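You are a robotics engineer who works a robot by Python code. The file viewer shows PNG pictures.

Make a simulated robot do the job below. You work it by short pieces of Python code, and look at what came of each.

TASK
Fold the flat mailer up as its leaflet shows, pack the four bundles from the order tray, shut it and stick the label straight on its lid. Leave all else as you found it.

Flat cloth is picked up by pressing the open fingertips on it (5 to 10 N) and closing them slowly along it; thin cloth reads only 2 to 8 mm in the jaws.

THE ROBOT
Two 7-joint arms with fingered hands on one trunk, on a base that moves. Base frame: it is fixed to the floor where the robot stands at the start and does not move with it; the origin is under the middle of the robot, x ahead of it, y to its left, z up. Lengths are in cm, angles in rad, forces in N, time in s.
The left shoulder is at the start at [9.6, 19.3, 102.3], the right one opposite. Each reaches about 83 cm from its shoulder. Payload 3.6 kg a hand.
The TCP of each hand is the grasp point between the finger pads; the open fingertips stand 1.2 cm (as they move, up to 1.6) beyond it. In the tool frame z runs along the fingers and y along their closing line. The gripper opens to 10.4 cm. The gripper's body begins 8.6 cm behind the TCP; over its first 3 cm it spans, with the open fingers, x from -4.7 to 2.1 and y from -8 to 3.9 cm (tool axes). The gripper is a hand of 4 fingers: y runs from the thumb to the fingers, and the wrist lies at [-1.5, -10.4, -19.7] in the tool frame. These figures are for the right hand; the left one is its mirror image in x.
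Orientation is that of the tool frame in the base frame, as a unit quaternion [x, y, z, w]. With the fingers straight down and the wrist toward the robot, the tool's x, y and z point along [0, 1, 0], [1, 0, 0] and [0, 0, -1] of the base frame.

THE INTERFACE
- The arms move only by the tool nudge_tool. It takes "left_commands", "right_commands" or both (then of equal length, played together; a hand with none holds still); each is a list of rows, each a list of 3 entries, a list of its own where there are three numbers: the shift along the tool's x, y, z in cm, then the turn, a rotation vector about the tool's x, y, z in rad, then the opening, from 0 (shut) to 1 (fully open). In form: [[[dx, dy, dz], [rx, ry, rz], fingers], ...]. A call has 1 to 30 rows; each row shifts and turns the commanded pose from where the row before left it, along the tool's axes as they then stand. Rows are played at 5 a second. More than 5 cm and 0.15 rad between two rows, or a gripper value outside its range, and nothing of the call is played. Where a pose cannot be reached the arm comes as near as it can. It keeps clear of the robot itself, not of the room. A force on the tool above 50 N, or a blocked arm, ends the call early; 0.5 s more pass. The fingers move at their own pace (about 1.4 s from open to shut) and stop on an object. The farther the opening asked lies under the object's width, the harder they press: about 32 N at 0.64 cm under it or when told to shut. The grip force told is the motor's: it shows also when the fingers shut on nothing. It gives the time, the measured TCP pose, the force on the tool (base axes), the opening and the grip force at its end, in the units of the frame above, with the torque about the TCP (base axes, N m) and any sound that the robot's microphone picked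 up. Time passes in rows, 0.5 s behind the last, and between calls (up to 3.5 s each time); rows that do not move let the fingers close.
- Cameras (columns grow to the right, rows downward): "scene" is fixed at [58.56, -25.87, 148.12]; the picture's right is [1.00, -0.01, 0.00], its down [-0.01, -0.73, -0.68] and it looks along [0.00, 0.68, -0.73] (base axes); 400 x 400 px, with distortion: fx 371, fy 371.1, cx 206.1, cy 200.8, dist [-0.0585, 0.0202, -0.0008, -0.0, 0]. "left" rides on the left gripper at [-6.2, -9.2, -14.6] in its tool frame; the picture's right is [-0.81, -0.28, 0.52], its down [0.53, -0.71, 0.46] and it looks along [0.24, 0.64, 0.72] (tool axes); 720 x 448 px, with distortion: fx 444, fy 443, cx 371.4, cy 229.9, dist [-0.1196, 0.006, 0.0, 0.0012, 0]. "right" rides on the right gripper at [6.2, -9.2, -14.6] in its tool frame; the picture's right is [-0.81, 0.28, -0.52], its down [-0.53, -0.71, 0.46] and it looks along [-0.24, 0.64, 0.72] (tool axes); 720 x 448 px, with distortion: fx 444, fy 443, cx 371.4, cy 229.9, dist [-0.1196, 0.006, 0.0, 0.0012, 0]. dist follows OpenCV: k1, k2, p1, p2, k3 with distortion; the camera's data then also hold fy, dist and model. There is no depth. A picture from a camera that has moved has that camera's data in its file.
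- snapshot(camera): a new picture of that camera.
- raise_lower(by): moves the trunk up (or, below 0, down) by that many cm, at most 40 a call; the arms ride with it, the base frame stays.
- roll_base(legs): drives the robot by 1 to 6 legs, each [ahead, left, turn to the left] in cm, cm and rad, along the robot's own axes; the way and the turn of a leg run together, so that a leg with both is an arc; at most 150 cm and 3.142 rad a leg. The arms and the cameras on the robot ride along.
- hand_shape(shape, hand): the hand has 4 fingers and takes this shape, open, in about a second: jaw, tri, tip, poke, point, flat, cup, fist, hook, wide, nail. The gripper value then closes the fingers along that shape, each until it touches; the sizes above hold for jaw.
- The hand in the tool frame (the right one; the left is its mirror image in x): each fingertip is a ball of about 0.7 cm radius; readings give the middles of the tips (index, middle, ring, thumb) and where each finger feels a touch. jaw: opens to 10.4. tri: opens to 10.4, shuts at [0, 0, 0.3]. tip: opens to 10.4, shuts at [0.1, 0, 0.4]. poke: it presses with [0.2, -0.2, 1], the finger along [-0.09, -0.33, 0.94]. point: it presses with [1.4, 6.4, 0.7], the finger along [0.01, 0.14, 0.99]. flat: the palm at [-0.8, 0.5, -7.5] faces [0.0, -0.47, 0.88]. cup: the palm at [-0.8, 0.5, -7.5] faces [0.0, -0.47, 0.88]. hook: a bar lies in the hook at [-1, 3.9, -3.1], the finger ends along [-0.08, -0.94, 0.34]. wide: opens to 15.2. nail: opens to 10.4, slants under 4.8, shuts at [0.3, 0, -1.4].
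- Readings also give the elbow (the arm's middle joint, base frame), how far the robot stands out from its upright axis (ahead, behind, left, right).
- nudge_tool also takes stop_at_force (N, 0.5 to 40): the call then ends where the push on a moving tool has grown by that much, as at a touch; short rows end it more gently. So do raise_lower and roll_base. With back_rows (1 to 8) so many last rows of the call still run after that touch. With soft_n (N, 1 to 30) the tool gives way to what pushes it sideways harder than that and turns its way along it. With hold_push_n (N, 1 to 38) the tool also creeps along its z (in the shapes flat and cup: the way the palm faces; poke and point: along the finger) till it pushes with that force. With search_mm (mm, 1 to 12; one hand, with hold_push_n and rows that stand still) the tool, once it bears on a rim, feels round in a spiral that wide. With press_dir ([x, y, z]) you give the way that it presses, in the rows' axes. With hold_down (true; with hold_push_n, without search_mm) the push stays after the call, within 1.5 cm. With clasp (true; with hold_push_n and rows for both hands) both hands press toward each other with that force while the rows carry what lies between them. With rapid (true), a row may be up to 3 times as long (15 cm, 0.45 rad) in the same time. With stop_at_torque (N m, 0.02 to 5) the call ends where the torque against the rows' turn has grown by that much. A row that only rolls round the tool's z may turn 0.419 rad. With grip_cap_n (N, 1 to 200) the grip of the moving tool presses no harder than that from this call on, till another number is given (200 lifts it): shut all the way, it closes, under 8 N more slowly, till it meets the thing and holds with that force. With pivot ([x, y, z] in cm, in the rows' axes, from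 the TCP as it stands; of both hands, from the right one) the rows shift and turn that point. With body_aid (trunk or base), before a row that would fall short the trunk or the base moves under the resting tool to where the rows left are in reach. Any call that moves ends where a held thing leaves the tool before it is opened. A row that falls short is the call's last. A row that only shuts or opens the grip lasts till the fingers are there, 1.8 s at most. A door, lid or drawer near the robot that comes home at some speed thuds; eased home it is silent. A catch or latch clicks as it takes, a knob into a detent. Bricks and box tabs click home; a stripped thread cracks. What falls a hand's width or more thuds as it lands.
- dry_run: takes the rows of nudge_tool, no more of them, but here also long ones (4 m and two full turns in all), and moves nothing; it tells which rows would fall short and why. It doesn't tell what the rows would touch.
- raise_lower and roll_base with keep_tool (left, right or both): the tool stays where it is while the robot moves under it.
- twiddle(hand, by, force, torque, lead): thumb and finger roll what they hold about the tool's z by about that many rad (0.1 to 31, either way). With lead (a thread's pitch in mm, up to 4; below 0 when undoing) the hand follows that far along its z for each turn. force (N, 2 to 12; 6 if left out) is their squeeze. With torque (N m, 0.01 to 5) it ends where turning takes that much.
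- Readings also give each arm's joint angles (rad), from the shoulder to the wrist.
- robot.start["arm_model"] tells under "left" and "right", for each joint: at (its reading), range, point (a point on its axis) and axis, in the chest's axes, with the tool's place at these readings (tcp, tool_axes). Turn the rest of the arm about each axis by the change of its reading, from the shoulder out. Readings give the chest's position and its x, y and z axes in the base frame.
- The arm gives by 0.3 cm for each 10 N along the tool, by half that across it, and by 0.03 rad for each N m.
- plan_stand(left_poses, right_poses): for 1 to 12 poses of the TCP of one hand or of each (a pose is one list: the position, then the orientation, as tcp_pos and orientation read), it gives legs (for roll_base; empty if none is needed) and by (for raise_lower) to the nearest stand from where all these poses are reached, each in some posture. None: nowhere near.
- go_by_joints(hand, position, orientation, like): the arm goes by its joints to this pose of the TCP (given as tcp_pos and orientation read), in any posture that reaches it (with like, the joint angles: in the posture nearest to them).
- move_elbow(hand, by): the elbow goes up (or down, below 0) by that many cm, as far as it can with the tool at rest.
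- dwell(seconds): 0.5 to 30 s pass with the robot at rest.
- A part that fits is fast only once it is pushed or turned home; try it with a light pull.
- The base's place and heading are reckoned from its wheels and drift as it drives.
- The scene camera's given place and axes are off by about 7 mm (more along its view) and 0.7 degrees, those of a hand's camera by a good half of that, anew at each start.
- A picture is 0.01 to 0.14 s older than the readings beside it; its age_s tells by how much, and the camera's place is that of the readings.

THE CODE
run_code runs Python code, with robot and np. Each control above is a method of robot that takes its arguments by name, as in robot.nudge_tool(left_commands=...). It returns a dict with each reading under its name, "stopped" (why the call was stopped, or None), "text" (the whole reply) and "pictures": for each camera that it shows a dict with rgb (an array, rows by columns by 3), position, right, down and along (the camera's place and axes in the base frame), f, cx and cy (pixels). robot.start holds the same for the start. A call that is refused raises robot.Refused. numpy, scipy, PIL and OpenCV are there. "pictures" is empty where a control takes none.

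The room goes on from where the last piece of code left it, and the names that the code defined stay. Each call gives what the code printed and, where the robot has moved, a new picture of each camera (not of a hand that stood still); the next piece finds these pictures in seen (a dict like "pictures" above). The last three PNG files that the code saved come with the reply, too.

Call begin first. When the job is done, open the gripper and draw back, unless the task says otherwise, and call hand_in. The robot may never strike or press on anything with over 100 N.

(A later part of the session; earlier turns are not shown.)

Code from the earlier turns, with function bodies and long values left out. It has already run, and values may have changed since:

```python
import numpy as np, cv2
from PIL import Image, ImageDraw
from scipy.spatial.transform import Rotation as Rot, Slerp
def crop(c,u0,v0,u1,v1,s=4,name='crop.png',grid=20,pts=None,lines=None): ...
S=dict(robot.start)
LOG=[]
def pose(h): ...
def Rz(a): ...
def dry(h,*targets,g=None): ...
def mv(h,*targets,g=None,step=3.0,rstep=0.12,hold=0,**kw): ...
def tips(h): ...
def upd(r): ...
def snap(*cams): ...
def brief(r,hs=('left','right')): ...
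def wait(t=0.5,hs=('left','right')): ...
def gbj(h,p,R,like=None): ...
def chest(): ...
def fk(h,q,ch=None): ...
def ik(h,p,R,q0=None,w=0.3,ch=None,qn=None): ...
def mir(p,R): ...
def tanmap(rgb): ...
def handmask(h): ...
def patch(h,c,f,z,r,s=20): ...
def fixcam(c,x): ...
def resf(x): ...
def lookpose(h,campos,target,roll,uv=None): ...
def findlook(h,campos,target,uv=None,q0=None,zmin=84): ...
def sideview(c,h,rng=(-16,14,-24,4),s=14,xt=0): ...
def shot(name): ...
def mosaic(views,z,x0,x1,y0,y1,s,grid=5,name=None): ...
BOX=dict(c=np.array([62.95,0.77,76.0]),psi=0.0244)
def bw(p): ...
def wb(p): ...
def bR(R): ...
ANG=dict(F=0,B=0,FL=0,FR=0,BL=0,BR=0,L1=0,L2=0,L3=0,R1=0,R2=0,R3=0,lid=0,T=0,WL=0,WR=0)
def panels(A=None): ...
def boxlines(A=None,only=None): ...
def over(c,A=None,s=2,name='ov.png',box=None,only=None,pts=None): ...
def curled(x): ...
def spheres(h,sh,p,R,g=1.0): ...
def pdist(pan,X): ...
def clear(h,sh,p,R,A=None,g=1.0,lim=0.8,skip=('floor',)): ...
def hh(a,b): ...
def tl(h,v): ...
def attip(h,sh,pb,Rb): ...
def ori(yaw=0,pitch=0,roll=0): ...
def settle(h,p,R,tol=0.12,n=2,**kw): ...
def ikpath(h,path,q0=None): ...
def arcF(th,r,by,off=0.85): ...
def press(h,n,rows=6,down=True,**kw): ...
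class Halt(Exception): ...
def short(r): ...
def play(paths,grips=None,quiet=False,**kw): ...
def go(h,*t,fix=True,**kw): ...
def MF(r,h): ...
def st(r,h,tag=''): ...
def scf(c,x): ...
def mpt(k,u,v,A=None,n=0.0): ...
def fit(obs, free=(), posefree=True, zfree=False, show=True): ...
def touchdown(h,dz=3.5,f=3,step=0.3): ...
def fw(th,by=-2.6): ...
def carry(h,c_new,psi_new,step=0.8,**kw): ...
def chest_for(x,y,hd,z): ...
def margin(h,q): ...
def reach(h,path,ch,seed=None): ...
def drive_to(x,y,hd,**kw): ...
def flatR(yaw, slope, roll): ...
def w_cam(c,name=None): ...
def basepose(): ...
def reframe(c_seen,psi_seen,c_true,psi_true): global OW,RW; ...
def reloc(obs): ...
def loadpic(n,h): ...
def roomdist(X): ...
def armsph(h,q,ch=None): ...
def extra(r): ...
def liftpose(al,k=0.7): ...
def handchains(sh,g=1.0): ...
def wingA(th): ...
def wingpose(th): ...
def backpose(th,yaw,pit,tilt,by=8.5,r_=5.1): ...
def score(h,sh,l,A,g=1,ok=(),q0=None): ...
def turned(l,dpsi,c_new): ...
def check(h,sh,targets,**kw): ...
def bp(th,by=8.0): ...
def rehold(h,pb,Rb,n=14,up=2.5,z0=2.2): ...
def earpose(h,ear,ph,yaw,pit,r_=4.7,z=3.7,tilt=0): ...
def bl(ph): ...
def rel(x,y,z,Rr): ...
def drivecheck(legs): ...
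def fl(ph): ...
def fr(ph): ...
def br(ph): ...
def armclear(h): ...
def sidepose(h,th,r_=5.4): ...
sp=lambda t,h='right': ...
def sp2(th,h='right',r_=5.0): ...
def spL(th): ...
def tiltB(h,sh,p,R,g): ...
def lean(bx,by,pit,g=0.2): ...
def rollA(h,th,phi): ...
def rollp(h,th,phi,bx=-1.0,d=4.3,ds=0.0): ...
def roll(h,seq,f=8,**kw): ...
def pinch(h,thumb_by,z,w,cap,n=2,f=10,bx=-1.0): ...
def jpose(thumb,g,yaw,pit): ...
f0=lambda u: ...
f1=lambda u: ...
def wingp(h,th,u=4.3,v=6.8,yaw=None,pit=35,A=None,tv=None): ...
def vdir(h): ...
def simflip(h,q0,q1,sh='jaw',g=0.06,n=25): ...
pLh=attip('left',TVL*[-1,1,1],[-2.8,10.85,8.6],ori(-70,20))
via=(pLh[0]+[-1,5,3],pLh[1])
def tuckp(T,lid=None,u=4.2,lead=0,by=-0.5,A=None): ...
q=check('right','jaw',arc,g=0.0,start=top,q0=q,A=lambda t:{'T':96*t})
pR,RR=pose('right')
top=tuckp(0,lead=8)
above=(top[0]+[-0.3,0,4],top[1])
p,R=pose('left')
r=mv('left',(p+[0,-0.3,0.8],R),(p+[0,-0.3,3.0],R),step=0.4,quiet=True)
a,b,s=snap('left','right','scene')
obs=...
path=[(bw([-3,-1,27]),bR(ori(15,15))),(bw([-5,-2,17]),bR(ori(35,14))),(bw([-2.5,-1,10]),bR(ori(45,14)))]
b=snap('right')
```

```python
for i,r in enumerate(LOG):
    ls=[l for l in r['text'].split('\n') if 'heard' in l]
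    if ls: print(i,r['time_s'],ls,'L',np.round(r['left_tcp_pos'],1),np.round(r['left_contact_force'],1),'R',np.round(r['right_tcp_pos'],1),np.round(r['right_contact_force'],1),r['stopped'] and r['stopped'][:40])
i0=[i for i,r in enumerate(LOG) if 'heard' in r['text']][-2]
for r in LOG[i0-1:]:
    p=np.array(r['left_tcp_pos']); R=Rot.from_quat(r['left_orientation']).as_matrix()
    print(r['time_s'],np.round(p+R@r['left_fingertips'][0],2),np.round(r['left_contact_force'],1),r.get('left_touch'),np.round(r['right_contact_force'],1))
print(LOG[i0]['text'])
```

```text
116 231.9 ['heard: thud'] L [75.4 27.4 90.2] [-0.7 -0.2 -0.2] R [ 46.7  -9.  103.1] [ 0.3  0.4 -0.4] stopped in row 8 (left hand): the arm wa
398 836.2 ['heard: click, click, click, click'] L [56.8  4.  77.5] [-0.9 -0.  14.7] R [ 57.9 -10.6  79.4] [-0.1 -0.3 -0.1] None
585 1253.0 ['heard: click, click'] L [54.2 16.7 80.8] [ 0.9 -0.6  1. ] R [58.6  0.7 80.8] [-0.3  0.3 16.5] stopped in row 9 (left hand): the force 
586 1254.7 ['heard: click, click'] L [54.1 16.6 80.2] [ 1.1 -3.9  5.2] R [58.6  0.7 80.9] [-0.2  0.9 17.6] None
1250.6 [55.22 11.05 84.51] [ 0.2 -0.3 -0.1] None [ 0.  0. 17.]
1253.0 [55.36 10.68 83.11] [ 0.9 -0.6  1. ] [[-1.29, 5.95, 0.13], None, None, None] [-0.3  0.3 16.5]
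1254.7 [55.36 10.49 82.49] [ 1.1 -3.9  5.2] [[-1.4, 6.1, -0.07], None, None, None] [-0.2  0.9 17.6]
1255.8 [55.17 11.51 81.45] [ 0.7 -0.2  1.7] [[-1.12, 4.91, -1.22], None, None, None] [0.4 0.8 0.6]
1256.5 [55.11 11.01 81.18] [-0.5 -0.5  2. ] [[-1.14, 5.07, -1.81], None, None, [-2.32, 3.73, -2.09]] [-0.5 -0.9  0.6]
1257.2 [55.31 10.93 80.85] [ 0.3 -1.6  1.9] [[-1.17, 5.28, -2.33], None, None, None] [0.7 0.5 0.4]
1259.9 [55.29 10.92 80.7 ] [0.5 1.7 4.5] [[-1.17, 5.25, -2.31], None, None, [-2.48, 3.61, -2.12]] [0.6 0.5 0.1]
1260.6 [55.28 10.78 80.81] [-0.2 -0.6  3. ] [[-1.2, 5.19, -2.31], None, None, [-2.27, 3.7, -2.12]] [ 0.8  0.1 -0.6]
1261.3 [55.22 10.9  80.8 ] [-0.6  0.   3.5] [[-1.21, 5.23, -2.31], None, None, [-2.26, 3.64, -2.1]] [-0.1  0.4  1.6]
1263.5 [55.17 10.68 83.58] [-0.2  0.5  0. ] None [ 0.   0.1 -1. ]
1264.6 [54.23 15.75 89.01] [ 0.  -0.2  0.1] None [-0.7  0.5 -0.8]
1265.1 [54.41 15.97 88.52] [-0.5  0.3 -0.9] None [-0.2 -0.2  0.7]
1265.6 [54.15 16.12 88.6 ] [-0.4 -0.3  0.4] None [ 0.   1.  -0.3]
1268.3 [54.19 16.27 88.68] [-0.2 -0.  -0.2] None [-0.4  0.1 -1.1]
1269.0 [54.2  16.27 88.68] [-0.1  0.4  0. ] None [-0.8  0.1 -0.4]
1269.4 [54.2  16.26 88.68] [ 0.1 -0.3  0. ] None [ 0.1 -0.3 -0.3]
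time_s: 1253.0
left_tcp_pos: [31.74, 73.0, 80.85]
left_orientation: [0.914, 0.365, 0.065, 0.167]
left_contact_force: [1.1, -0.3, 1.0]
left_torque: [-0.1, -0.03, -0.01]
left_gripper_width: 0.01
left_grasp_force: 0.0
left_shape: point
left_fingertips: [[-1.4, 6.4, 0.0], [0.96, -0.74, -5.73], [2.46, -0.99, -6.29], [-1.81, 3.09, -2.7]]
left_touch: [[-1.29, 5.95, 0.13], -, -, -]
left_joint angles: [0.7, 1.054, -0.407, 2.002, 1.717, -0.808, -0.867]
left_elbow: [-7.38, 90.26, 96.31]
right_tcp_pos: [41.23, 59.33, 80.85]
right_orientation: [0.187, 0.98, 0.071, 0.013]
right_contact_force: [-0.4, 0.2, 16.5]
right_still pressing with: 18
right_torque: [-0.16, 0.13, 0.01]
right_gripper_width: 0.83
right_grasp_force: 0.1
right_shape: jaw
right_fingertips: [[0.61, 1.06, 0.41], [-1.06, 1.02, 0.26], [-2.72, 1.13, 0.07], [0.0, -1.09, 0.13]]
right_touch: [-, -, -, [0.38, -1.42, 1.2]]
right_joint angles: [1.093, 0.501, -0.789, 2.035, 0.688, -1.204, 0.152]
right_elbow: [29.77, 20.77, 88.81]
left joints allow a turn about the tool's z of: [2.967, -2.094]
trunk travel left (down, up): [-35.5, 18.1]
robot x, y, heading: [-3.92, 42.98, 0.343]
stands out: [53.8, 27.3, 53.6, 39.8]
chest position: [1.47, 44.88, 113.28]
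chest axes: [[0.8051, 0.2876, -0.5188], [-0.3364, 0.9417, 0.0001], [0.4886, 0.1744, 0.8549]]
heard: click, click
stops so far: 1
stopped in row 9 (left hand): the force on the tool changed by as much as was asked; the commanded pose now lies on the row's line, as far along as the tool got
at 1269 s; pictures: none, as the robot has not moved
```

```python
for i,r in enumerate(LOG):
    if 780<r['time_s']<960:
        def tp(h):
            p=np.array(r[h+'_tcp_pos']); R=Rot.from_quat(r[h+'_orientation']).as_matrix(); return np.round(p+R@r[h+'_fingertips'][0],1)
        print(i,r['time_s'],'L',r['left_shape'],tp('left'),np.round(r['left_contact_force'],0),'R',r['right_shape'],tp('right'),np.round(r['right_contact_force'],0),'CLICK' if 'heard' in r['text'] else '')
```

```text
371 783.1 L jaw [53.2 14.1 91.7] [-1. -0.  1.] R jaw [54.1 -7.9 93.9] [0. 0. 0.] 
372 783.7 L jaw [53.2 14.1 91.7] [-1.  0. -0.] R jaw [54.3 -7.7 94.7] [-0. -0. -0.] 
373 784.2 L jaw [53.2 14.1 91.7] [-0. -0.  0.] R jaw [54.3 -8.  94.8] [-1. -0. -0.] 
374 785.2 L jaw [53.2 14.1 91.7] [ 0. -0. -0.] R jaw [55.5 -7.2 95.2] [-0.  1.  1.] 
375 786.9 L jaw [53.4 14.1 91.8] [1. 0. 0.] R jaw [55.8 -7.2 95.1] [ 0.  0. -1.] 
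376 796.5 L jaw [53.3 14.3 91.7] [-0.  0. -0.] R jaw [ 57.6 -20.9  90.7] [ 1. -0.  0.] 
377 797.2 L jaw [53.3 14.3 91.7] [ 0. -1. -0.] R jaw [ 58.  -21.1  90.3] [ 0. -1.  0.] 
378 797.6 L jaw [53.3 14.3 91.7] [-1. -1.  0.] R jaw [ 57.7 -21.   90.4] [-0. -0.  1.] 
379 803.1 L jaw [56.1  2.4 89.8] [0. 1. 0.] R jaw [ 57.8 -21.1  90.4] [ 0.  1. -0.] 
380 803.7 L jaw [56.2  2.5 89.6] [-0.  0.  0.] R jaw [ 57.8 -21.1  90.4] [ 0. -0.  0.] 
381 808.8 L jaw [55.9  2.4 78. ] [ 0.  0. -1.] R jaw [ 57.8 -21.   90.4] [-0. -0.  0.] 
382 809.5 L jaw [56.   2.4 78. ] [-1.  1.  0.] R jaw [ 57.8 -21.   90.4] [ 0. -0. -0.] 
383 810.0 L jaw [56.1  2.5 78.2] [ 0.  0. -0.] R jaw [ 57.8 -21.1  90.4] [-1. -0.  0.] 
384 811.6 L jaw [56.3  2.3 77.1] [ 0. -1.  2.] R jaw [ 57.8 -21.   90.4] [-0.  0.  1.] 
385 813.7 L jaw [56.2  2.4 77.1] [ 0. -0. 11.] R jaw [ 57.7 -21.1  90.4] [-1. -0.  0.] 
386 816.2 L jaw [56.3  1.9 76.9] [-0. -1. 16.] R jaw [ 58.  -20.4  85.2] [ 0.  1. -1.] 
387 817.4 L jaw [56.2  2.4 77. ] [-0.  2. 15.] R jaw [ 57.8 -20.3  85.6] [ 0. -0. -1.] 
388 817.9 L jaw [56.2  2.3 77. ] [-0.  2. 15.] R jaw [ 57.8 -20.4  85.1] [ 0. -1.  1.] 
389 822.4 L jaw [56.3  2.3 77.3] [-1.  2. 15.] R jaw [ 57.2 -11.8  87.5] [ 0. -1.  1.] 
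390 824.1 L jaw [56.3  2.2 77. ] [ 0. -0. 15.] R jaw [57.5 -8.7 87.1] [-0. -3.  1.] 
391 826.3 L jaw [56.3  2.  77.1] [-0. -1. 16.] R jaw [57.  -6.2 83.8] [ 0. -2.  3.] 
392 827.3 L jaw [56.3  2.1 77.2] [ 1.  1. 14.] R jaw [57.2 -6.1 81.8] [0. 1. 2.] 
393 828.4 L jaw [56.2  2.  77.1] [-1.  0. 14.] R jaw [56.9 -7.  79.9] [ 1. -0.  2.] 
394 829.4 L jaw [56.2  2.3 77.2] [-1.  3. 16.] R jaw [57.2 -8.  79.5] [ 1. -4.  4.] 
395 830.3 L jaw [56.2  2.5 77.2] [-1.  3. 14.] R jaw [57.2 -8.6 79.2] [-1. -4. 10.] 
396 831.2 L jaw [56.2  2.6 77.1] [ 1.  2. 15.] R jaw [57.4 -8.6 79.1] [-4.  0. 13.] 
397 832.9 L jaw [56.3  2.4 77.1] [ 1.  2. 14.] R jaw [57.1 -9.5 79.2] [-2. -2.  7.] 
398 836.2 L jaw [56.4  2.  77.2] [-1. -0. 15.] R jaw [57.1 -8.8 79. ] [-0. -0. -0.] CLICK
399 843.5 L jaw [56.3  2.2 77.2] [-1.  3. 15.] R jaw [ 55.1 -16.7  90.7] [ 0.  0. -1.] 
400 844.7 L jaw [56.4  2.1 77.1] [-1.  2. 16.] R jaw [ 55.1 -17.   90.9] [-0.  0.  0.] 
401 845.3 L jaw [56.3  2.  77.1] [-1.  2. 15.] R jaw [ 55.1 -16.8  91. ] [ 0. -0.  0.] 
402 848.7 L jaw [54.1 12.4 90.3] [-0. -1.  0.] R jaw [ 55.3 -17.   90.9] [0. 0. 1.] 
403 849.3 L jaw [54.4 12.3 91.1] [-0. -0.  0.] R jaw [ 55.2 -16.9  90.9] [-1.  0. -0.] 
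404 862.1 L jaw [54.4 12.4 91.1] [0. 0. 0.] R jaw [ 67.7 -44.   96.8] [-0.  0.  0.] 
405 863.3 L jaw [54.4 12.4 91.1] [ 0. -1. -0.] R jaw [ 67.8 -44.1  96.6] [-1. -0.  0.] 
406 866.7 L jaw [54.4 12.4 91.1] [ 0.  0. -0.] R jaw [ 63.6 -42.7  90.9] [ 0. -0. -1.] 
407 867.3 L jaw [54.4 12.4 91.1] [-0.  1.  0.] R jaw [ 63.7 -42.8  90.9] [ 0. -0.  0.] 
408 867.8 L jaw [54.4 12.4 91.1] [ 0. -0.  0.] R jaw [ 63.7 -42.7  91.1] [-1.  0.  1.] 
409 871.4 L jaw [54.4 12.3 91.1] [-0. -1.  0.] R jaw [ 72.1 -43.1  93.6] [-0.  0. -1.] 
410 872.0 L jaw [54.4 12.3 91.1] [-0. -0. -0.] R jaw [ 72.2 -43.1  93.7] [-0. -1.  0.] 
411 872.4 L jaw [54.4 12.3 91.1] [-0.  0.  1.] R jaw [ 72.  -42.8  93.7] [ 1. -0. -1.] 
412 879.0 L jaw [54.4 12.3 91.1] [ 0. -0.  0.] R jaw [ 61.5 -44.3  86.2] [ 0. -1. -0.] 
413 879.7 L jaw [54.4 12.4 91.1] [0. 0. 0.] R jaw [ 61.3 -43.8  86. ] [0. 1. 0.] 
414 882.7 L jaw [54.4 12.3 91.1] [0. 1. 1.] R jaw [ 61.3 -43.6  79.6] [-0.  0.  1.] 
415 883.2 L jaw [54.4 12.3 91.1] [0. 1. 0.] R jaw [ 61.5 -43.8  79.6] [-1. -0. -0.] 
416 884.5 L jaw [54.4 12.3 91.1] [-0. -1. -1.] R jaw [ 61.5 -44.   77.6] [ 1. -0.  1.] 
417 884.9 L jaw [54.4 12.4 91.1] [-1.  0.  0.] R jaw [ 61.4 -43.8  77.6] [0. 0. 1.] 
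418 886.7 L jaw [54.4 12.4 91.1] [0. 0. 1.] R jaw [ 61.3 -43.7  77.2] [0. 2. 1.] 
419 888.0 L jaw [54.4 12.4 91.1] [-0. -1.  0.] R jaw [ 61.3 -44.   77.2] [ 1. -1.  1.] 
420 889.0 L jaw [54.4 12.4 91.1] [ 0. -0.  0.] R jaw [ 61.3 -43.9  77.3] [1. 0. 1.] 
421 889.7 L jaw [54.4 12.4 91.1] [-0. -0.  1.] R jaw [ 61.  -43.9  77.4] [-1. -0.  2.] 
422 890.8 L jaw [54.4 12.3 91.1] [ 1.  0. -1.] R jaw [ 61.4 -44.   78. ] [ 1. -1. -0.] 
423 895.9 L jaw [49.5 22.5 93.7] [ 0. -0.  1.] R jaw [ 61.4 -44.   78. ] [-0.  1. -0.] 
424 896.5 L jaw [49.4 22.3 94.2] [-1. -0. -1.] R jaw [ 61.4 -44.   78. ] [ 0.  1. -1.] 
425 897.1 L jaw [49.4 22.1 94.1] [ 0.  0. -1.] R jaw [ 61.4 -44.   78. ] [-0. -0. -0.] 
426 898.8 L jaw [49.4 22.1 94.1] [ 0. -1. -1.] R jaw [ 61.3 -43.8  87. ] [ 0.  0. -0.] 
427 899.2 L jaw [49.4 22.1 94.2] [ 0.  0. -0.] R jaw [ 61.2 -44.1  86.9] [ 0.  0. -0.] 
428 899.9 L jaw [49.4 22.1 94.1] [ 0. -0. -1.] R jaw [ 61.1 -43.9  87. ] [-1.  0. -1.] 
429 918.2 L jaw [49.4 22.1 94.1] [ 0. -1.  0.] R jaw [60.7  0.7 87.4] [ 0. -1. -0.] 
430 918.6 L jaw [49.4 22.1 94.1] [-1. -0. -1.] R jaw [60.7  0.7 87.3] [-1. -0. -0.] 
431 919.0 L jaw [49.4 22.1 94.1] [-0.  0.  0.] R jaw [60.9  0.8 87.2] [ 1. -0. -0.] 
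432 923.0 L jaw [49.4 22.1 94.1] [0. 1. 0.] R jaw [61.9  0.9 78.5] [ 0. -0. -0.] 
433 923.5 L jaw [49.4 22.1 94.1] [-0. -0. -0.] R jaw [61.9  1.1 78.8] [ 1. -0.  0.] 
434 924.0 L jaw [49.4 22.1 94.1] [ 0. -0.  0.] R jaw [61.8  0.9 78.8] [ 0. -0. -0.] 
435 926.4 L jaw [49.4 22.1 94.1] [-0.  0.  0.] R jaw [61.7  1.  77.1] [ 0. -0.  1.] 
436 928.1 L jaw [49.4 22.1 94.1] [ 0. -0. -0.] R jaw [62.7  1.2 77.3] [-0.  1.  0.] 
437 932.6 L jaw [49.4 22.1 94.1] [-1.  0. -0.] R jaw [61.8  0.9 87. ] [-0.  1. -1.] 
438 933.1 L jaw [49.4 22.1 94.1] [ 1. -0.  0.] R jaw [61.9  1.1 87.2] [-0.  0.  0.] 
439 948.4 L jaw [49.4 22.1 94.1] [-1.  1.  0.] R jaw [ 68.8 -34.8  87.6] [-1. -1.  1.] 
440 948.8 L jaw [49.4 22.1 94.1] [-0. -1. -0.] R jaw [ 68.8 -34.8  87.5] [-0. -0. -1.] 
441 952.6 L jaw [49.4 22.1 94.1] [ 0.  0. -0.] R jaw [ 59.8 -38.   83.5] [ 0. -0. -1.] 
442 955.8 L jaw [49.4 22.1 94.1] [ 0. -0.  0.] R jaw [ 59.9 -37.8  77.7] [-1.  0.  1.] 
443 956.6 L jaw [49.4 22.1 94.1] [-0. -1.  1.] R jaw [ 60.1 -36.2  78.2] [-0.  0. -0.] 
444 957.1 L jaw [49.4 22.1 94.1] [-1. -0. -0.] R jaw [ 59.8 -36.3  78.4] [ 1. -0.  0.] 
445 957.6 L jaw [49.4 22.1 94.1] [-1. -0.  0.] R jaw [ 59.9 -36.2  78.3] [ 0. -0.  0.] 
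446 958.4 L jaw [49.4 22.1 94.1] [ 1.  0. -0.] R jaw [ 59.8 -36.3  77.4] [-0. -0.  0.]
at 1269 s; pictures: none, as the robot has not moved
```

```python
import os
print(sorted(os.listdir('.'))[:60]); print(len(os.listdir('pics')),sorted(os.listdir('pics'))[-12:])
for i,r in enumerate(LOG):
    if 690<r['time_s']<783:
        def tp(h):
            p=np.array(r[h+'_tcp_pos']); R=Rot.from_quat(r[h+'_orientation']).as_matrix(); return np.round(p+R@r[h+'_fingertips'][0],1)
        print(i,r['time_s'],'L',r['left_shape'],tp('left'),np.round(r['left_contact_force'],0),'R',r['right_shape'],tp('right'),np.round(r['right_contact_force'],0),'CLICK' if 'heard' in r['text'] else '')
```

```text
['.link', '.mark', '.new', '.shown', 'a.png', 'a0.png', 'a1.png', 'a2.png', 'b.png', 'b0.png', 'c.png', 'cmp.png', 'd1.png', 'hfix.npy', 'l1.png', 'l2.png', 'lib.py', 'lib10.py', 'lib11.py', 'lib2.py', 'lib3.py', 'lib4.py', 'lib5.py', 'lib6.py', 'lib7.py', 'lib8.py', 'lib9.py', 'm.png', 'now.json', 'o.png', 'o0.png', 'o1.png', 'o2.png', 'o3.png', 'oa.png', 'ob.png', 'os.png', 'pics', 'printed.txt', 's.png', 's2.png', 'scene_big.png', 't0.png', 't1.png', 'v0.png', 'v1.png']
1430 ['991_left.json', '991_left.png', '992_right.json', '992_right.png', '993_scene.json', '993_scene.png', '994_left.json', '994_left.png', '994_right.json', '994_right.png', '994_scene.json', '994_scene.png']
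318 690.6 L point [51.3 15.4 79.8] [0. 1. 0.] R jaw [58.3 -0.5 77.2] [ 2. -1. 14.] 
319 691.7 L point [51.4 16.2 79. ] [ 0. -0. -1.] R jaw [58.3 -0.5 77.2] [ 2. -1. 14.] 
320 692.7 L point [51.3 16.  78.2] [-0. -0.  0.] R jaw [58.2 -0.4 77.2] [ 2. -1. 14.] 
321 693.6 L point [50.7 16.3 78.9] [0. 1. 1.] R jaw [58.4 -0.5 77.2] [ 2. -0. 14.] 
322 694.0 L point [50.4 16.6 78.7] [1. 1. 1.] R jaw [58.3 -0.5 77.2] [ 2. -1. 15.] 
323 694.5 L point [50.4 16.6 78.6] [-0.  0.  1.] R jaw [58.3 -0.5 77.2] [ 1. -1. 14.] 
324 696.4 L point [50.6 16.4 78.6] [-0.  1.  1.] R jaw [58.3 -0.5 85.4] [ 0. -1.  0.] 
325 697.1 L point [50.6 16.5 78.6] [-0. -1.  0.] R jaw [58.3 -0.3 86.6] [1. 0. 0.] 
326 697.7 L point [50.6 16.4 78.6] [0. 0. 0.] R jaw [58.3 -0.7 87. ] [1. 1. 0.] 
327 699.6 L point [50.6 16.4 78.6] [-0.  0. -1.] R jaw [53.7 -1.  86.6] [-0. -1. -0.] 
328 706.2 L point [50.6 16.4 78.6] [-0.  0. -0.] R jaw [61.2 -0.4 78.1] [ 1. -1.  1.] 
329 706.7 L point [50.6 16.5 78.6] [1. 0. 0.] R jaw [61.8 -0.5 78.2] [-1.  0. -1.] 
330 707.1 L point [50.6 16.4 78.6] [ 1.  0. -0.] R jaw [61.6 -0.6 78.2] [-0.  0.  0.] 
331 708.6 L point [50.5 16.5 78.6] [0. 0. 1.] R jaw [61.7 -0.5 77.2] [ 0. -0.  1.] 
332 710.3 L point [50.5 16.5 78.6] [-1.  1. -0.] R jaw [61.  -0.7 77.1] [ 0. -1.  9.] 
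333 712.6 L point [50.5 16.4 78.8] [-0.  0. -1.] R jaw [61.9 -0.6 77.1] [-2. -0. 14.] 
334 715.0 L point [50.5 16.4 78.8] [ 0. -1. -1.] R jaw [61.7 -0.4 77.2] [-2.  0. 14.] 
335 716.0 L point [51.2 15.2 78.8] [-0.  0.  0.] R jaw [61.8 -0.4 77.2] [-1.  0. 15.] 
336 717.0 L point [51.3 15.2 79.4] [ 0. -0.  0.] R jaw [61.8 -0.4 77.3] [-2.  0. 14.] 
337 718.0 L point [51.6 14.6 80.1] [ 0.  1. -0.] R jaw [61.8 -0.5 77.2] [-1.  1. 12.] 
338 719.1 L point [52.2 13.6 80.7] [-0.  2.  0.] R jaw [61.8 -0.5 77.2] [-2.  1. 12.] 
339 720.0 L point [52.9 13.1 80.9] [-0.  1. -0.] R jaw [61.8 -0.4 77.3] [-2.  1. 15.] 
340 720.8 L point [53.6 12.5 81.6] [-0.  1. -0.] R jaw [61.8 -0.4 77.2] [-1.  2. 14.] 
341 721.7 L point [53.8 12.2 81.4] [ 0.  4. -0.] R jaw [61.9 -0.3 77.1] [-1. -0. 15.] 
342 722.4 L point [53.6 12.4 81.3] [-2.  6.  3.] R jaw [61.9 -0.3 77.2] [-1.  0. 15.] 
343 725.5 L point [51.5 14.9 79.7] [ 0.  0. -0.] R jaw [62.  -0.6 77.1] [-0. -3. 16.] 
344 726.1 L point [51.5 15.3 79.3] [ 0. -0. -0.] R jaw [62.  -0.6 77.1] [ 0. -4. 15.] 
345 726.6 L point [51.4 15.  79.7] [-0. -0.  0.] R jaw [62.  -0.6 77.1] [ 1. -2. 15.] 
346 729.0 L point [48.4 19.  81. ] [-0. -0. -0.] R jaw [62.  -0.6 77.1] [-1. -2. 15.] 
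347 729.5 L point [48.4 18.9 81.2] [ 0. -0. -1.] R jaw [62.  -0.6 77.1] [-0. -2. 15.] 
348 732.5 L point [44.  21.9 85.5] [ 0.  0. -0.] R jaw [62.  -0.6 77.1] [-0. -2. 14.] 
349 733.0 L point [43.9 21.7 85.3] [-1.  0.  1.] R jaw [62.  -0.6 77.1] [ 0. -3. 15.] 
350 733.5 L point [44.1 21.9 85.4] [ 1. -0. -1.] R jaw [62.  -0.6 77.1] [ 0. -2. 15.] 
351 734.4 L jaw [44.5 22.4 84.8] [-0. -1.  0.] R jaw [62.  -0.6 77.1] [ 0. -2. 14.] 
352 736.0 L jaw [44.5 22.4 84.8] [ 0.  1. -0.] R jaw [62.  -0.6 77.1] [-0. -2. 15.] 
353 737.5 L jaw [43.2 24.3 83.4] [-0. -0. -0.] R jaw [62.  -0.6 77.1] [-1. -2. 15.] 
354 743.6 L jaw [55.4 21.7 84.2] [-0.  0.  0.] R jaw [62.  -0.6 77.1] [-2. -2. 14.] 
355 744.3 L jaw [55.3 21.5 84.1] [ 0. -1. -0.] R jaw [62.  -0.6 77.1] [ 0. -2. 14.] 
356 749.0 L jaw [55.7 12.2 87.4] [0. 0. 1.] R jaw [62.  -0.6 77.1] [-1. -2. 13.] 
357 750.8 L jaw [56.   9.2 87. ] [2. 1. 2.] R jaw [62.  -0.6 77.1] [-1. -1. 17.] 
358 752.3 L jaw [55.9  7.  85.6] [-0.  2.  2.] R jaw [62.  -0.6 77.1] [-1. -1. 13.] 
359 754.1 L jaw [55.8  7.4 85.5] [-0.  1.  1.] R jaw [61.8 -0.6 77.7] [-2. -1. 12.] 
360 755.3 L jaw [56.1  6.3 83.8] [0. 1. 2.] R jaw [61.8 -0.6 77.7] [-2. -2. 15.] 
361 756.3 L jaw [56.   6.8 81.9] [-1.  3.  5.] R jaw [61.7 -0.6 77.7] [-1. -2. 13.] 
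362 757.3 L jaw [56.   7.2 80.4] [-1.  1.  5.] R jaw [61.7 -0.6 77.7] [-2. -1. 14.] 
363 758.3 L jaw [56.1  8.3 79.2] [-2.  6.  7.] R jaw [61.8 -0.6 77.7] [-1. -1. 13.] 
364 759.3 L jaw [56.   8.9 79. ] [-1.  8. 11.] R jaw [61.8 -0.6 77.7] [-1. -1. 13.] 
365 760.0 L jaw [56.   9.2 79.1] [0. 4. 7.] R jaw [61.8 -0.6 77.7] [-1. -3. 14.] 
366 760.9 L jaw [55.8  9.3 79.1] [ 5. -0.  5.] R jaw [61.8 -0.6 77.7] [-3. -1. 14.] 
367 764.1 L jaw [55.5  9.9 79. ] [5. 1. 3.] R jaw [61.8 -0.6 77.7] [-3. -2. 13.] 
368 766.8 L jaw [56.1  9.1 78.9] [-1.  1. -0.] R jaw [61.8 -0.6 77.7] [-3. -2. 12.] 
369 773.4 L jaw [52.7 14.4 91.8] [ 1. -0. -1.] R jaw [61.8 -0.6 77.7] [-4. -2. 14.] 
370 774.0 L jaw [53.  14.2 91.9] [-0. -1. -0.] R jaw [61.8 -0.6 77.7] [-2. -2. 13.]
at 1269 s; pictures: none, as the robot has not moved
```

```python
ids=sorted({int(f.split('_')[0]) for f in os.listdir('pics')})
cand=[]
for n in ids[-60:]:
    if os.path.exists('pics/%d_right.json'%n):
        try:
            c=loadpic(n,'right'); cand.append((n,np.round(c['position'],1)))
        except Exception as e: pass
print(cand)
obs=[(b,('F',6.3,11),(151,156)),(b,('floor',6.5,10.45),(305,228)),(b,('lid',12.9,10.2),(475,15)),(b,('WL',5.4,10.5),(367,4)),(b,('WL',5.4,5.8),(323,74)),(b,('F',0,11,-0.15),(126,230)),
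     (a,('L1',0,-6.78,-0.15),(541,274)),(a,('L1',0,6.78,-0.15),(374,326)),(a,('F',6.3,11),(502,201)),(a,('F',6.3,-11),(491,62)),(a,('WR',5.4,10.5),(360,12)),(a,('WR',0,12.2),(306,26))]
ANG['WR']=60
fit(obs,free=['lid','WL','B','F'])
go('right',(bw([-0.2,0,6.2]),bR(ori(45,14))),g=0.06)
b=snap('right'); over(b,s=2,name='b.png')
```

```text
[(922, array([ 42.3, -11.7, 105. ])), (924, array([ 42.4, -11.6, 105.2])), (943, array([ 62.5, -33.4,  91.5])), (945, array([ 62.5, -33.4,  91.5])), (947, array([ 62.5, -33.4,  91.5])), (952, array([ 57.1, -32.6,  92. ])), (954, array([ 57.1, -32.6,  92. ])), (957, array([ 53.7, -32.2,  90.9])), (959, array([ 53.7, -32.2,  90.9])), (962, array([ 50.1, -28.6,  90.8])), (964, array([ 50.1, -28.6,  90.8])), (967, array([ 56.1, -35.4,  92.2])), (969, array([ 56.1, -35.4,  92.2])), (975, array([ 56.1, -35.3,  92.2])), (983, array([ 56.1, -35.3,  92.3])), (992, array([45.5, -4.5, 93.5])), (994, array([45.5, -4.5, 93.5])), (1000, array([46.7, -3.4, 93.4])), (1004, array([46.6, -3.3, 93.4])), (1006, array([46.6, -3.3, 93.4])), (1009, array([46.6, -3.4, 93.4])), (1011, array([46.6, -3.4, 93.4])), (1014, array([46.6, -3.4, 93.3])), (1018, array([46.7, -3.4, 93.5])), (1020, array([46.7, -3.4, 93.5])), (1033, array([ 52.6,   6.2, 115.9])), (1035, array([ 52.6,   6.2, 115.9])), (1041, array([ 52.6,   6.2, 115.9])), (1043, array([ 52.6,   6.2, 115.9])), (1047, array([42.9, -4.4, 97.5])), (1048, array([42.9, -4.4, 97.5]))]
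fit c [58.17  2.15 76.05] psi 5.72 deg {'lid': np.float64(3.0), 'WL': np.float64(59.1), 'B': np.float64(90.6), 'F': np.float64(86.0)} res [ 0.6 -1.1  0.4  2.8 -0.8  3.6 -0.6 -0.6  0.4  0.6 -0.8  3.4  1.   2.7 -3.6  2.9  0.5 -0.5 -0.7 -2.3  0.7 -1.3 -0.8  2.2]
  right at [57.89  2.07 82.24] err [-0.08 -0.06 -0.01] F=[ 0.06 -0.13  0.4 ] q=[ 1.49  0.73 -1.3   2.09  0.68 -0.84  0.54]
at 1272 s; pictures: scene, right, b.png
```

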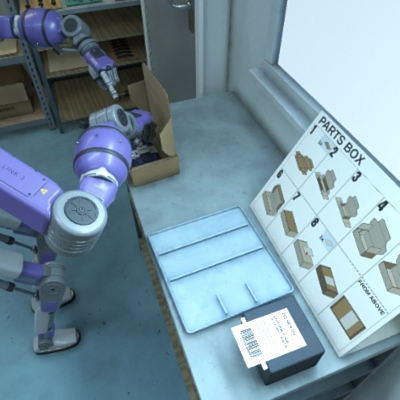

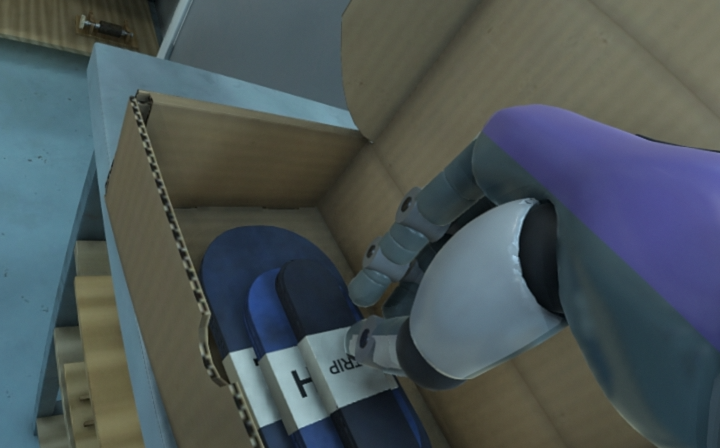

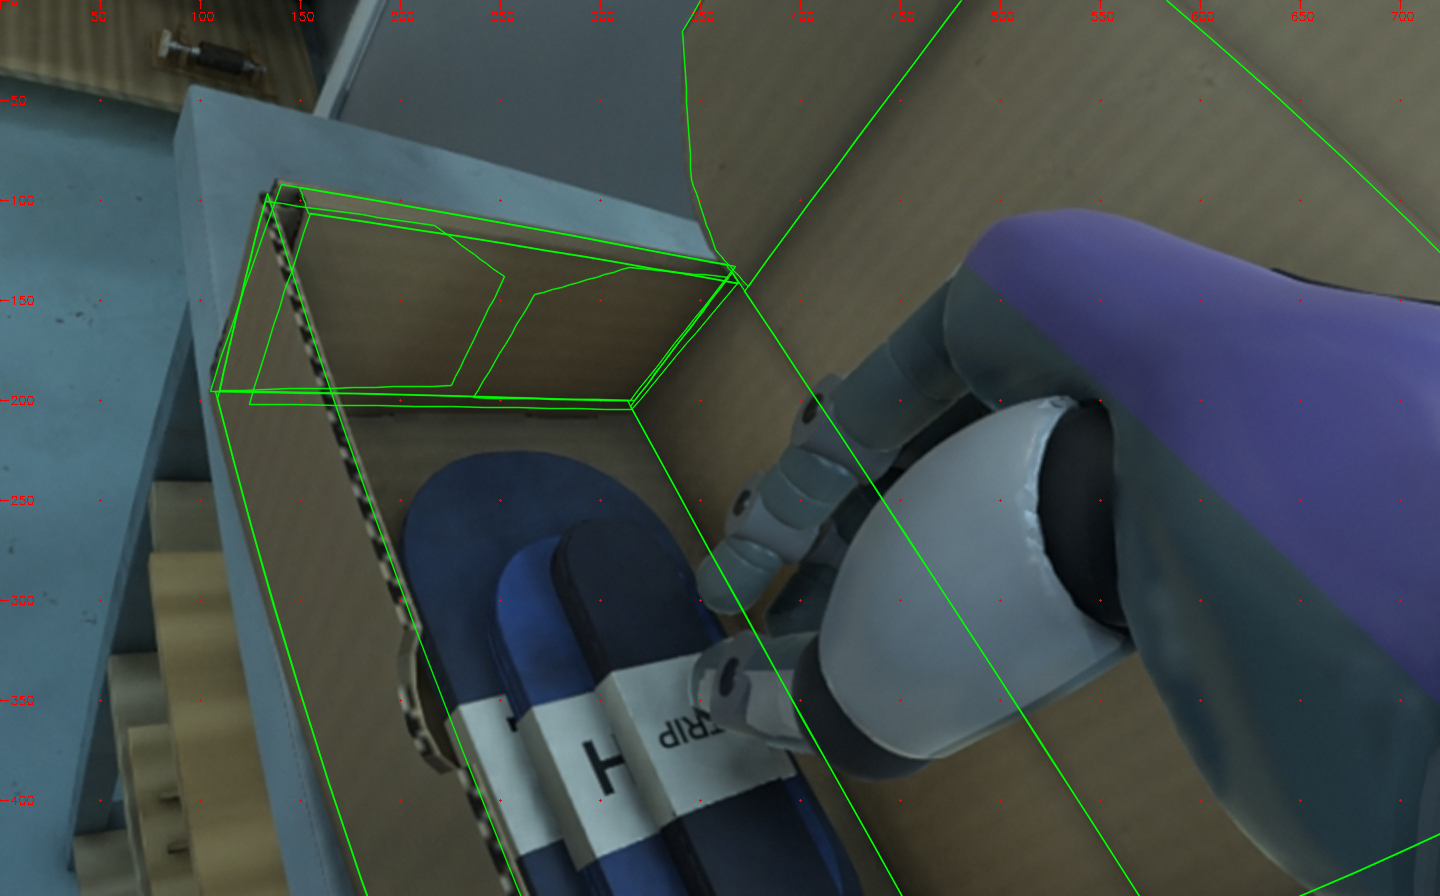

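```python
c0=loadpic(992,'right')
def enh(im,lo=20,hi=110): return np.clip((im.astype(float)-lo)*255/(hi-lo),0,255).astype(np.uint8)
A_=crop(c0,120,80,380,225,s=5,name=None,grid=0); B_=crop(b,120,80,380,225,s=5,name=None,grid=0)
Image.fromarray(enh(np.vstack([A_,B_]),20,130)).save('cmp.png')
```

```text
at 1272 s; pictures: cmp.png
```

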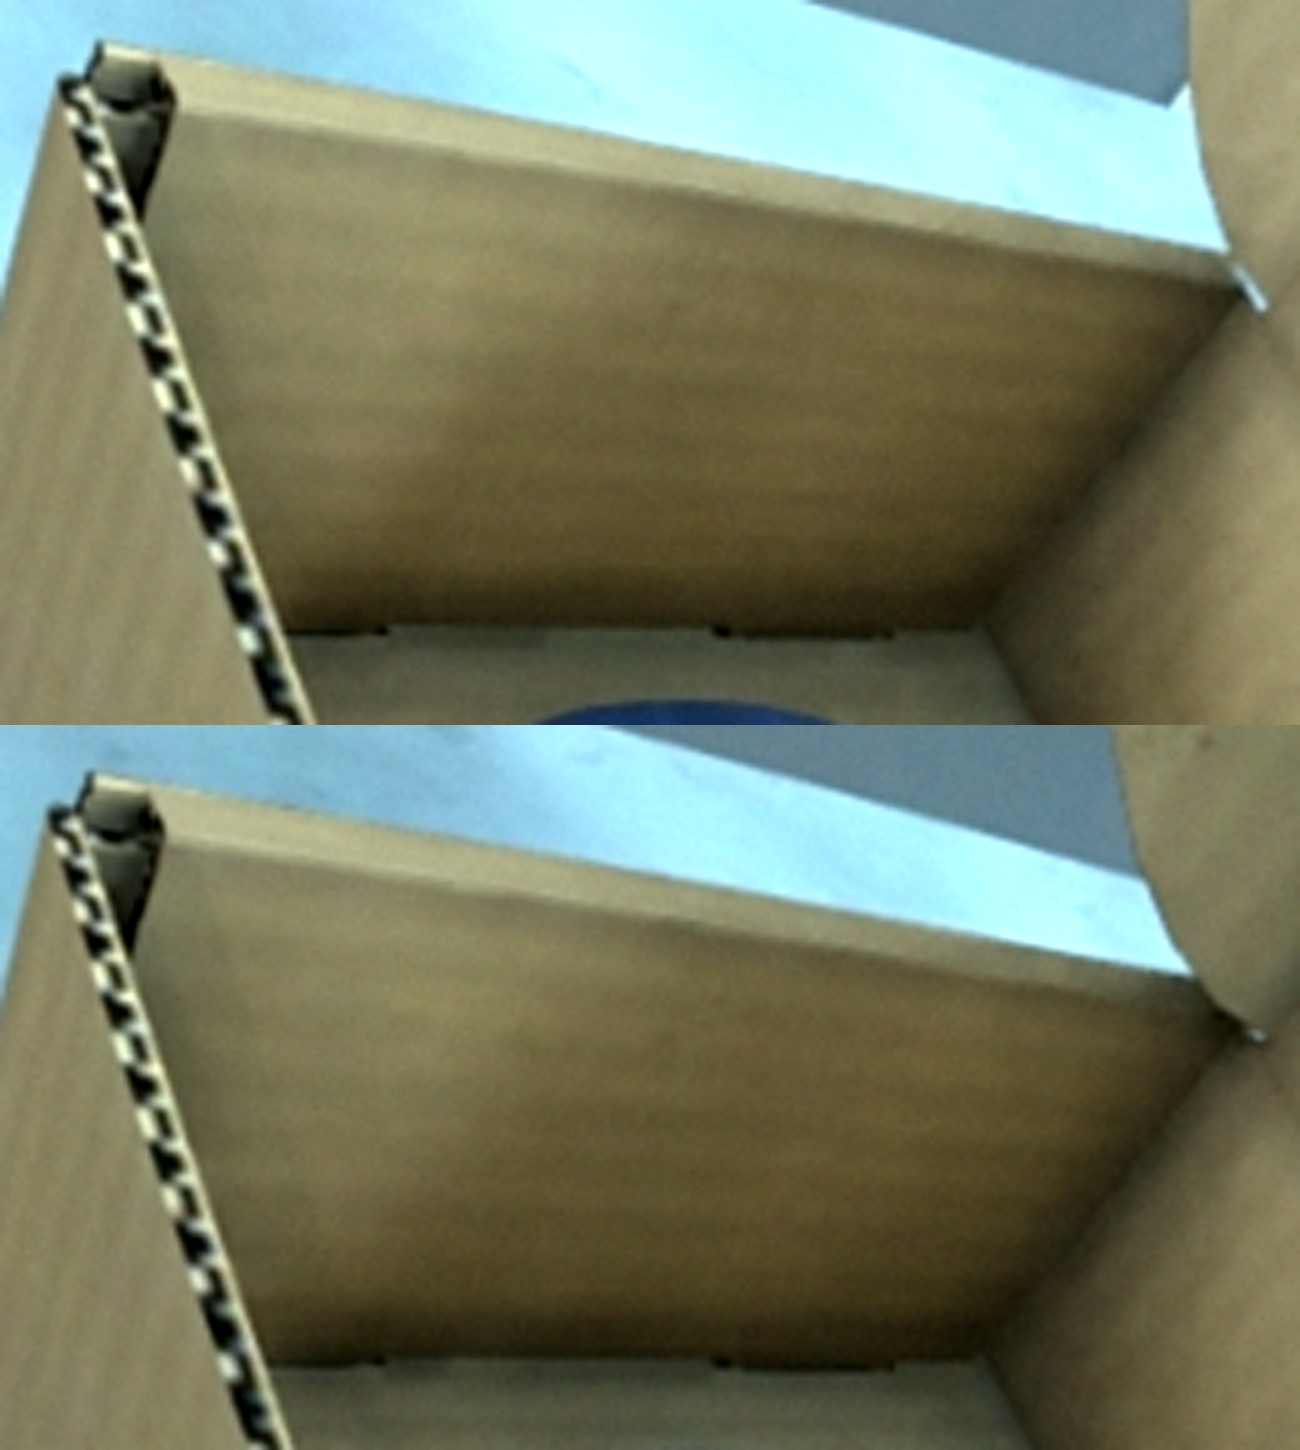

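```python
pL,RL=pose('left')
go('left',(pL+[-2,10,4],RL))
def walltop(sg,z,bx=-3.6,pit=10): 
    Rw=bR(ori(0,pit)); return bw([bx,sg*10.9,z])-Rw@np.array([-0.15,0,0.35]),Rw
p,R=pose('right')
path=[(p+[-1.5,0,5],R),walltop(1,11),walltop(1,8.6)]
check('right','jaw',path,g=0.0)
print(hh(('right','jaw',*path[-1],0),('left','point',*pose('left'))))
go('right',*path,g=0.03)
a,b=snap('left','right'); over(a,s=2,name='a.png'); over(b,s=2,name='b.png'); print(wb(tips('right')))
```

```text
left at [51.01 32.15 90.66] err [-0.06 -0.01  0.09] F=[0.51 0.24 0.5 ] q=[ 0.11  1.25  0.47  1.88  2.19 -1.16 -1.15]
check right n=10 reach err 0.00 margin 0.05 qend [ 1.47  0.04 -1.39  2.    0.13 -1.91  1.38] {}
(10.7, 'palm', 'index')
  right at [53.31 12.77 85.  ] err [-0.12 -0.01  0.01] F=[-0.59  0.42  0.4 ] q=[ 1.47  0.04 -1.38  2.    0.14 -1.91  1.37]
[[-2.91 11.69  8.66]
 [-2.81  9.97  8.73]
 [-2.93  8.33  9.01]
 [-4.61 11.02  8.48]]
at 1277 s; pictures: scene, right, left, a.png, b.png
```

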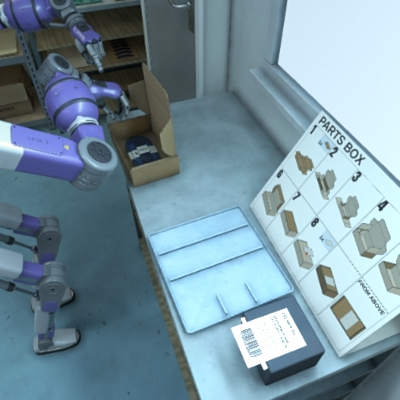

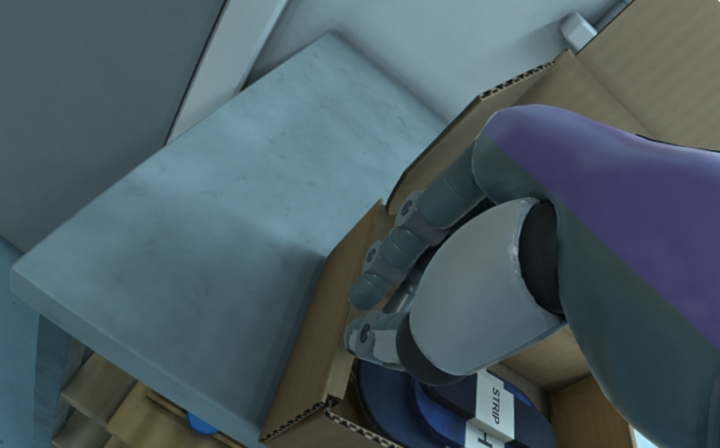

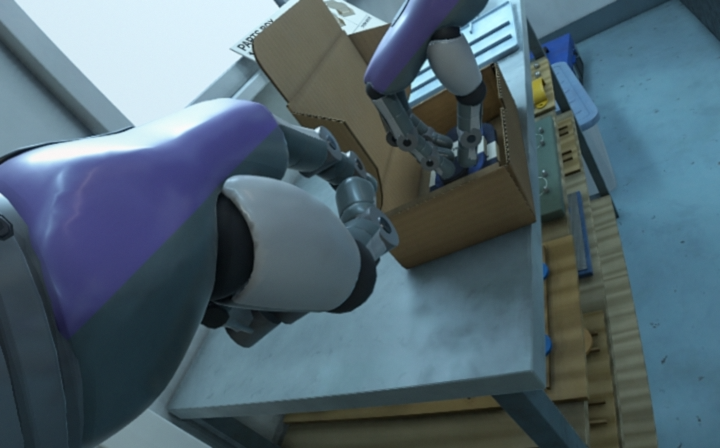

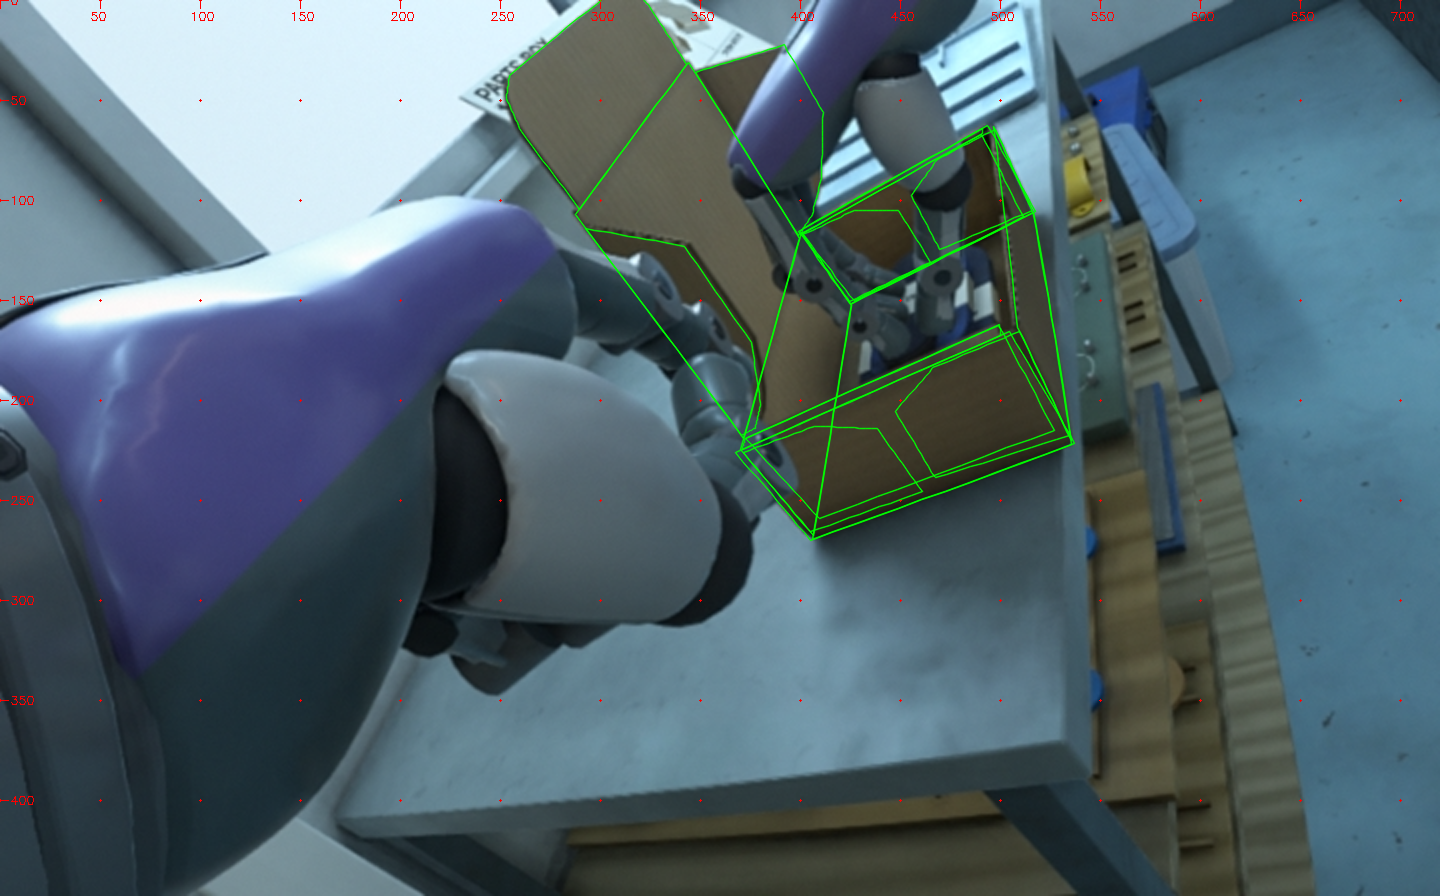

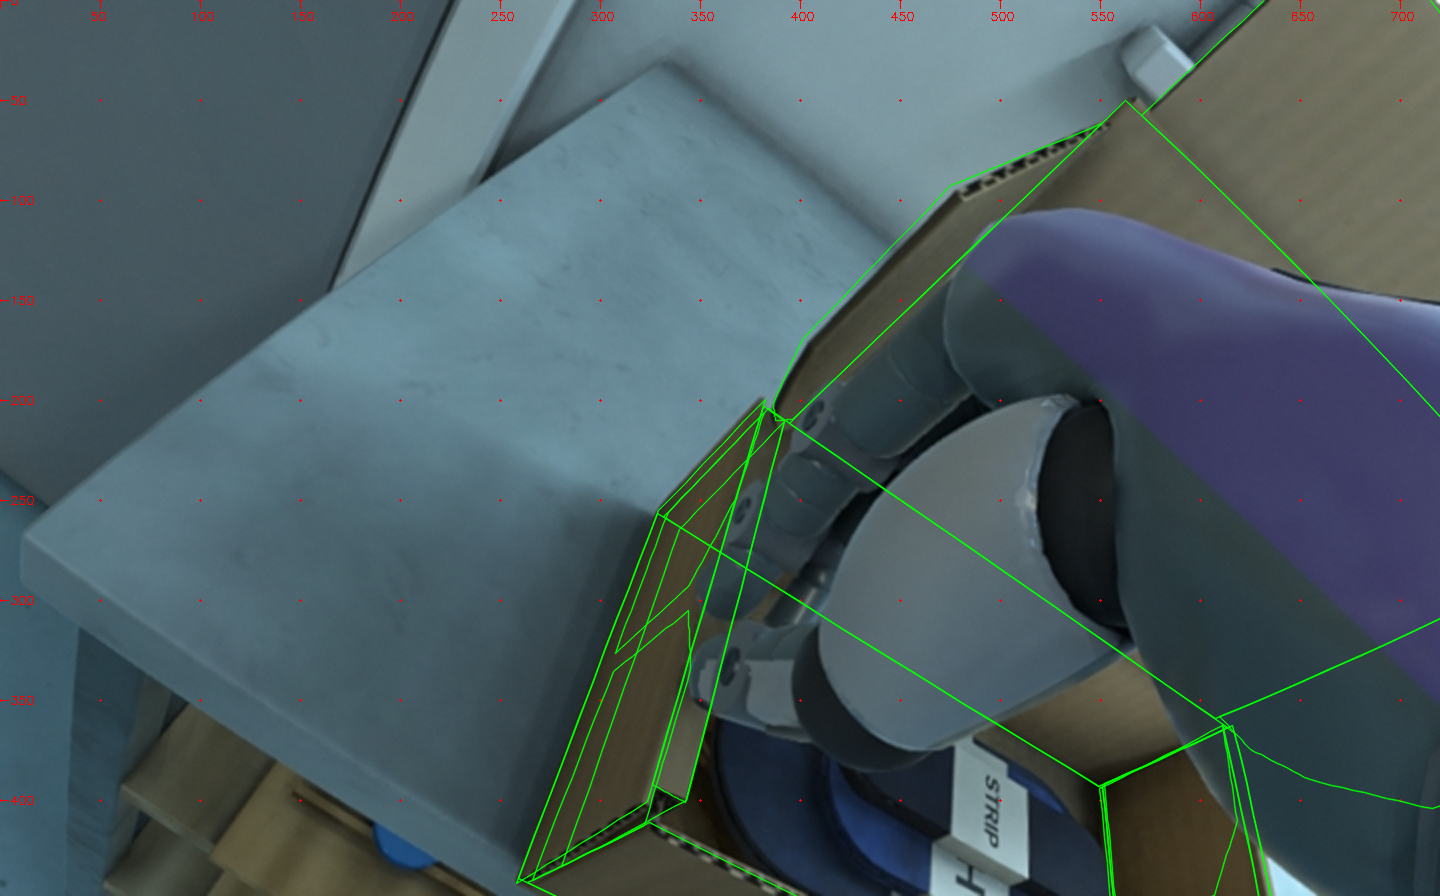

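```python
p0,R0=pose('right')
for k in range(2):
    touchdown('right',2.0,2.5,0.25)
    r=press('right',8,rows=6,down=False,press_dir=vdir('right')); print(wb(tips('right')))
    go('right',(p0,R0),step=0.8)
```

```text
!! ["stopped in row 6 (right hand): the force on the tool changed by as much as was asked; the commanded pose now lies on the row's line, as far along as the tool got"]
touchdown tip [-2.78 11.83  7.73] F [-0.09  0.03  2.1 ] touch [None, None, None, [-0.61, -1.18, 1.18]] | stopped in row 6 (right hand): the force on the tool changed by as much as was asked; the commanded pose now lies on the row's line, as far along as the tool got 
t=1280.6 stop=None
  right p=[53.31 12.98 83.95] F=[-1.95 -1.01  9.6 ] T=[-0.09  0.06  0.01] w=0.32 gf=0.1
  ! left_mean force: [-0.17, 0.0, -0.01]
  ! right_mean force: [-0.51, -0.41, 6.48]
  ! right_touch: [-, -, -, [-0.64, -0.94, 1.04]]
  ! stops so far: 1
[[-2.89 11.91  7.61]
 [-2.79 10.19  7.68]
 [-2.9   8.55  7.96]
 [-4.61 11.2   7.52]]
  right at [53.37 12.74 85.1 ] err [ 0.06 -0.03  0.1 ] F=[ 0.4  -0.67  0.5 ] q=[ 1.46  0.04 -1.37  2.    0.13 -1.91  1.36]
  !! ["stopped in row 6 (right hand): the force on the tool changed by as much as was asked; the commanded pose now lies on the row's line, as far along as the tool got"]
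touchdown tip [-2.88 11.65  7.64] F [ 0.33  0.63 -0.2 ] touch None | stopped in row 6 (right hand): the force on the tool changed by as much as was asked; the commanded pose now lies on the row's line, as far along as the tool got 
t=1285.9 stop=None
  right p=[53.31 12.78 83.97] F=[-0.42 -0.59  9.3 ] T=[-0.05  0.03  0.02] w=0.14 gf=0.0
  ! left_mean force: [0.09, -0.14, 0.04]
  ! right_mean force: [-1.09, -0.54, 7.45]
  ! right_touch: [-, -, -, [-0.58, -0.93, 1.1]]
  ! stops so far: 1
[[-2.91 11.7   7.63]
 [-2.8   9.98  7.7 ]
 [-2.92  8.34  7.98]
 [-4.5  10.99  7.54]]
  right at [53.28 12.96 85.02] err [-0.03  0.19  0.02] F=[-0.4   0.67  0.6 ] q=[ 1.45  0.04 -1.37  2.    0.12 -1.91  1.35]
at 1288 s; pictures: scene
```

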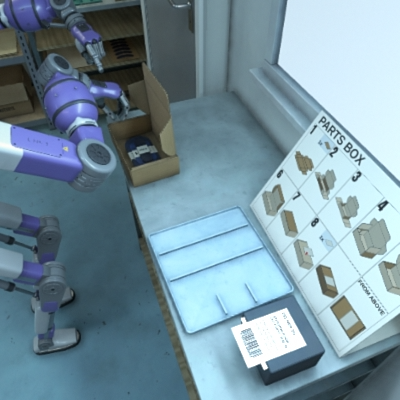

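```python
p,R=pose('right')
Rp=Rz(np.radians(2))@ori(0,58)
pre=(bw([-9.3,3.2,3.6]),Rp); end=(pre[0]+[5.2,0,0],Rp)
path=[(p+[-3,-2,3],bR(ori(0,25))),(bw([-12,3.2,9]),Rp),pre]
q=check('right','jaw',path,g=0.03)
BOX['c'][0]+=4; check('right','jaw',[end],g=0.03,start=(end[0]-[0.5,0,0],Rp),q0=q); BOX['c'][0]-=4
print(dry('right',*path,end))
```

```text
check right n=9 reach err 15.45 margin 0.04 qend [ 2.22 -0.36 -2.53  2.07  0.44 -1.97  2.75] {}
Traceback (most recent call last):
  File "code211", line 5, in <module>
    q=check('right','jaw',path,g=0.03)
  File "code69", line 8, in check
    if float(t.split('reach err ')[1].split()[0])>0.6: raise Halt('out of reach')
                                                       ^^^^^^^^^^^^^^^^^^^^^^^^^^
Halt: out of reach
at 1288 s; pictures: none, as the robot has not moved
```

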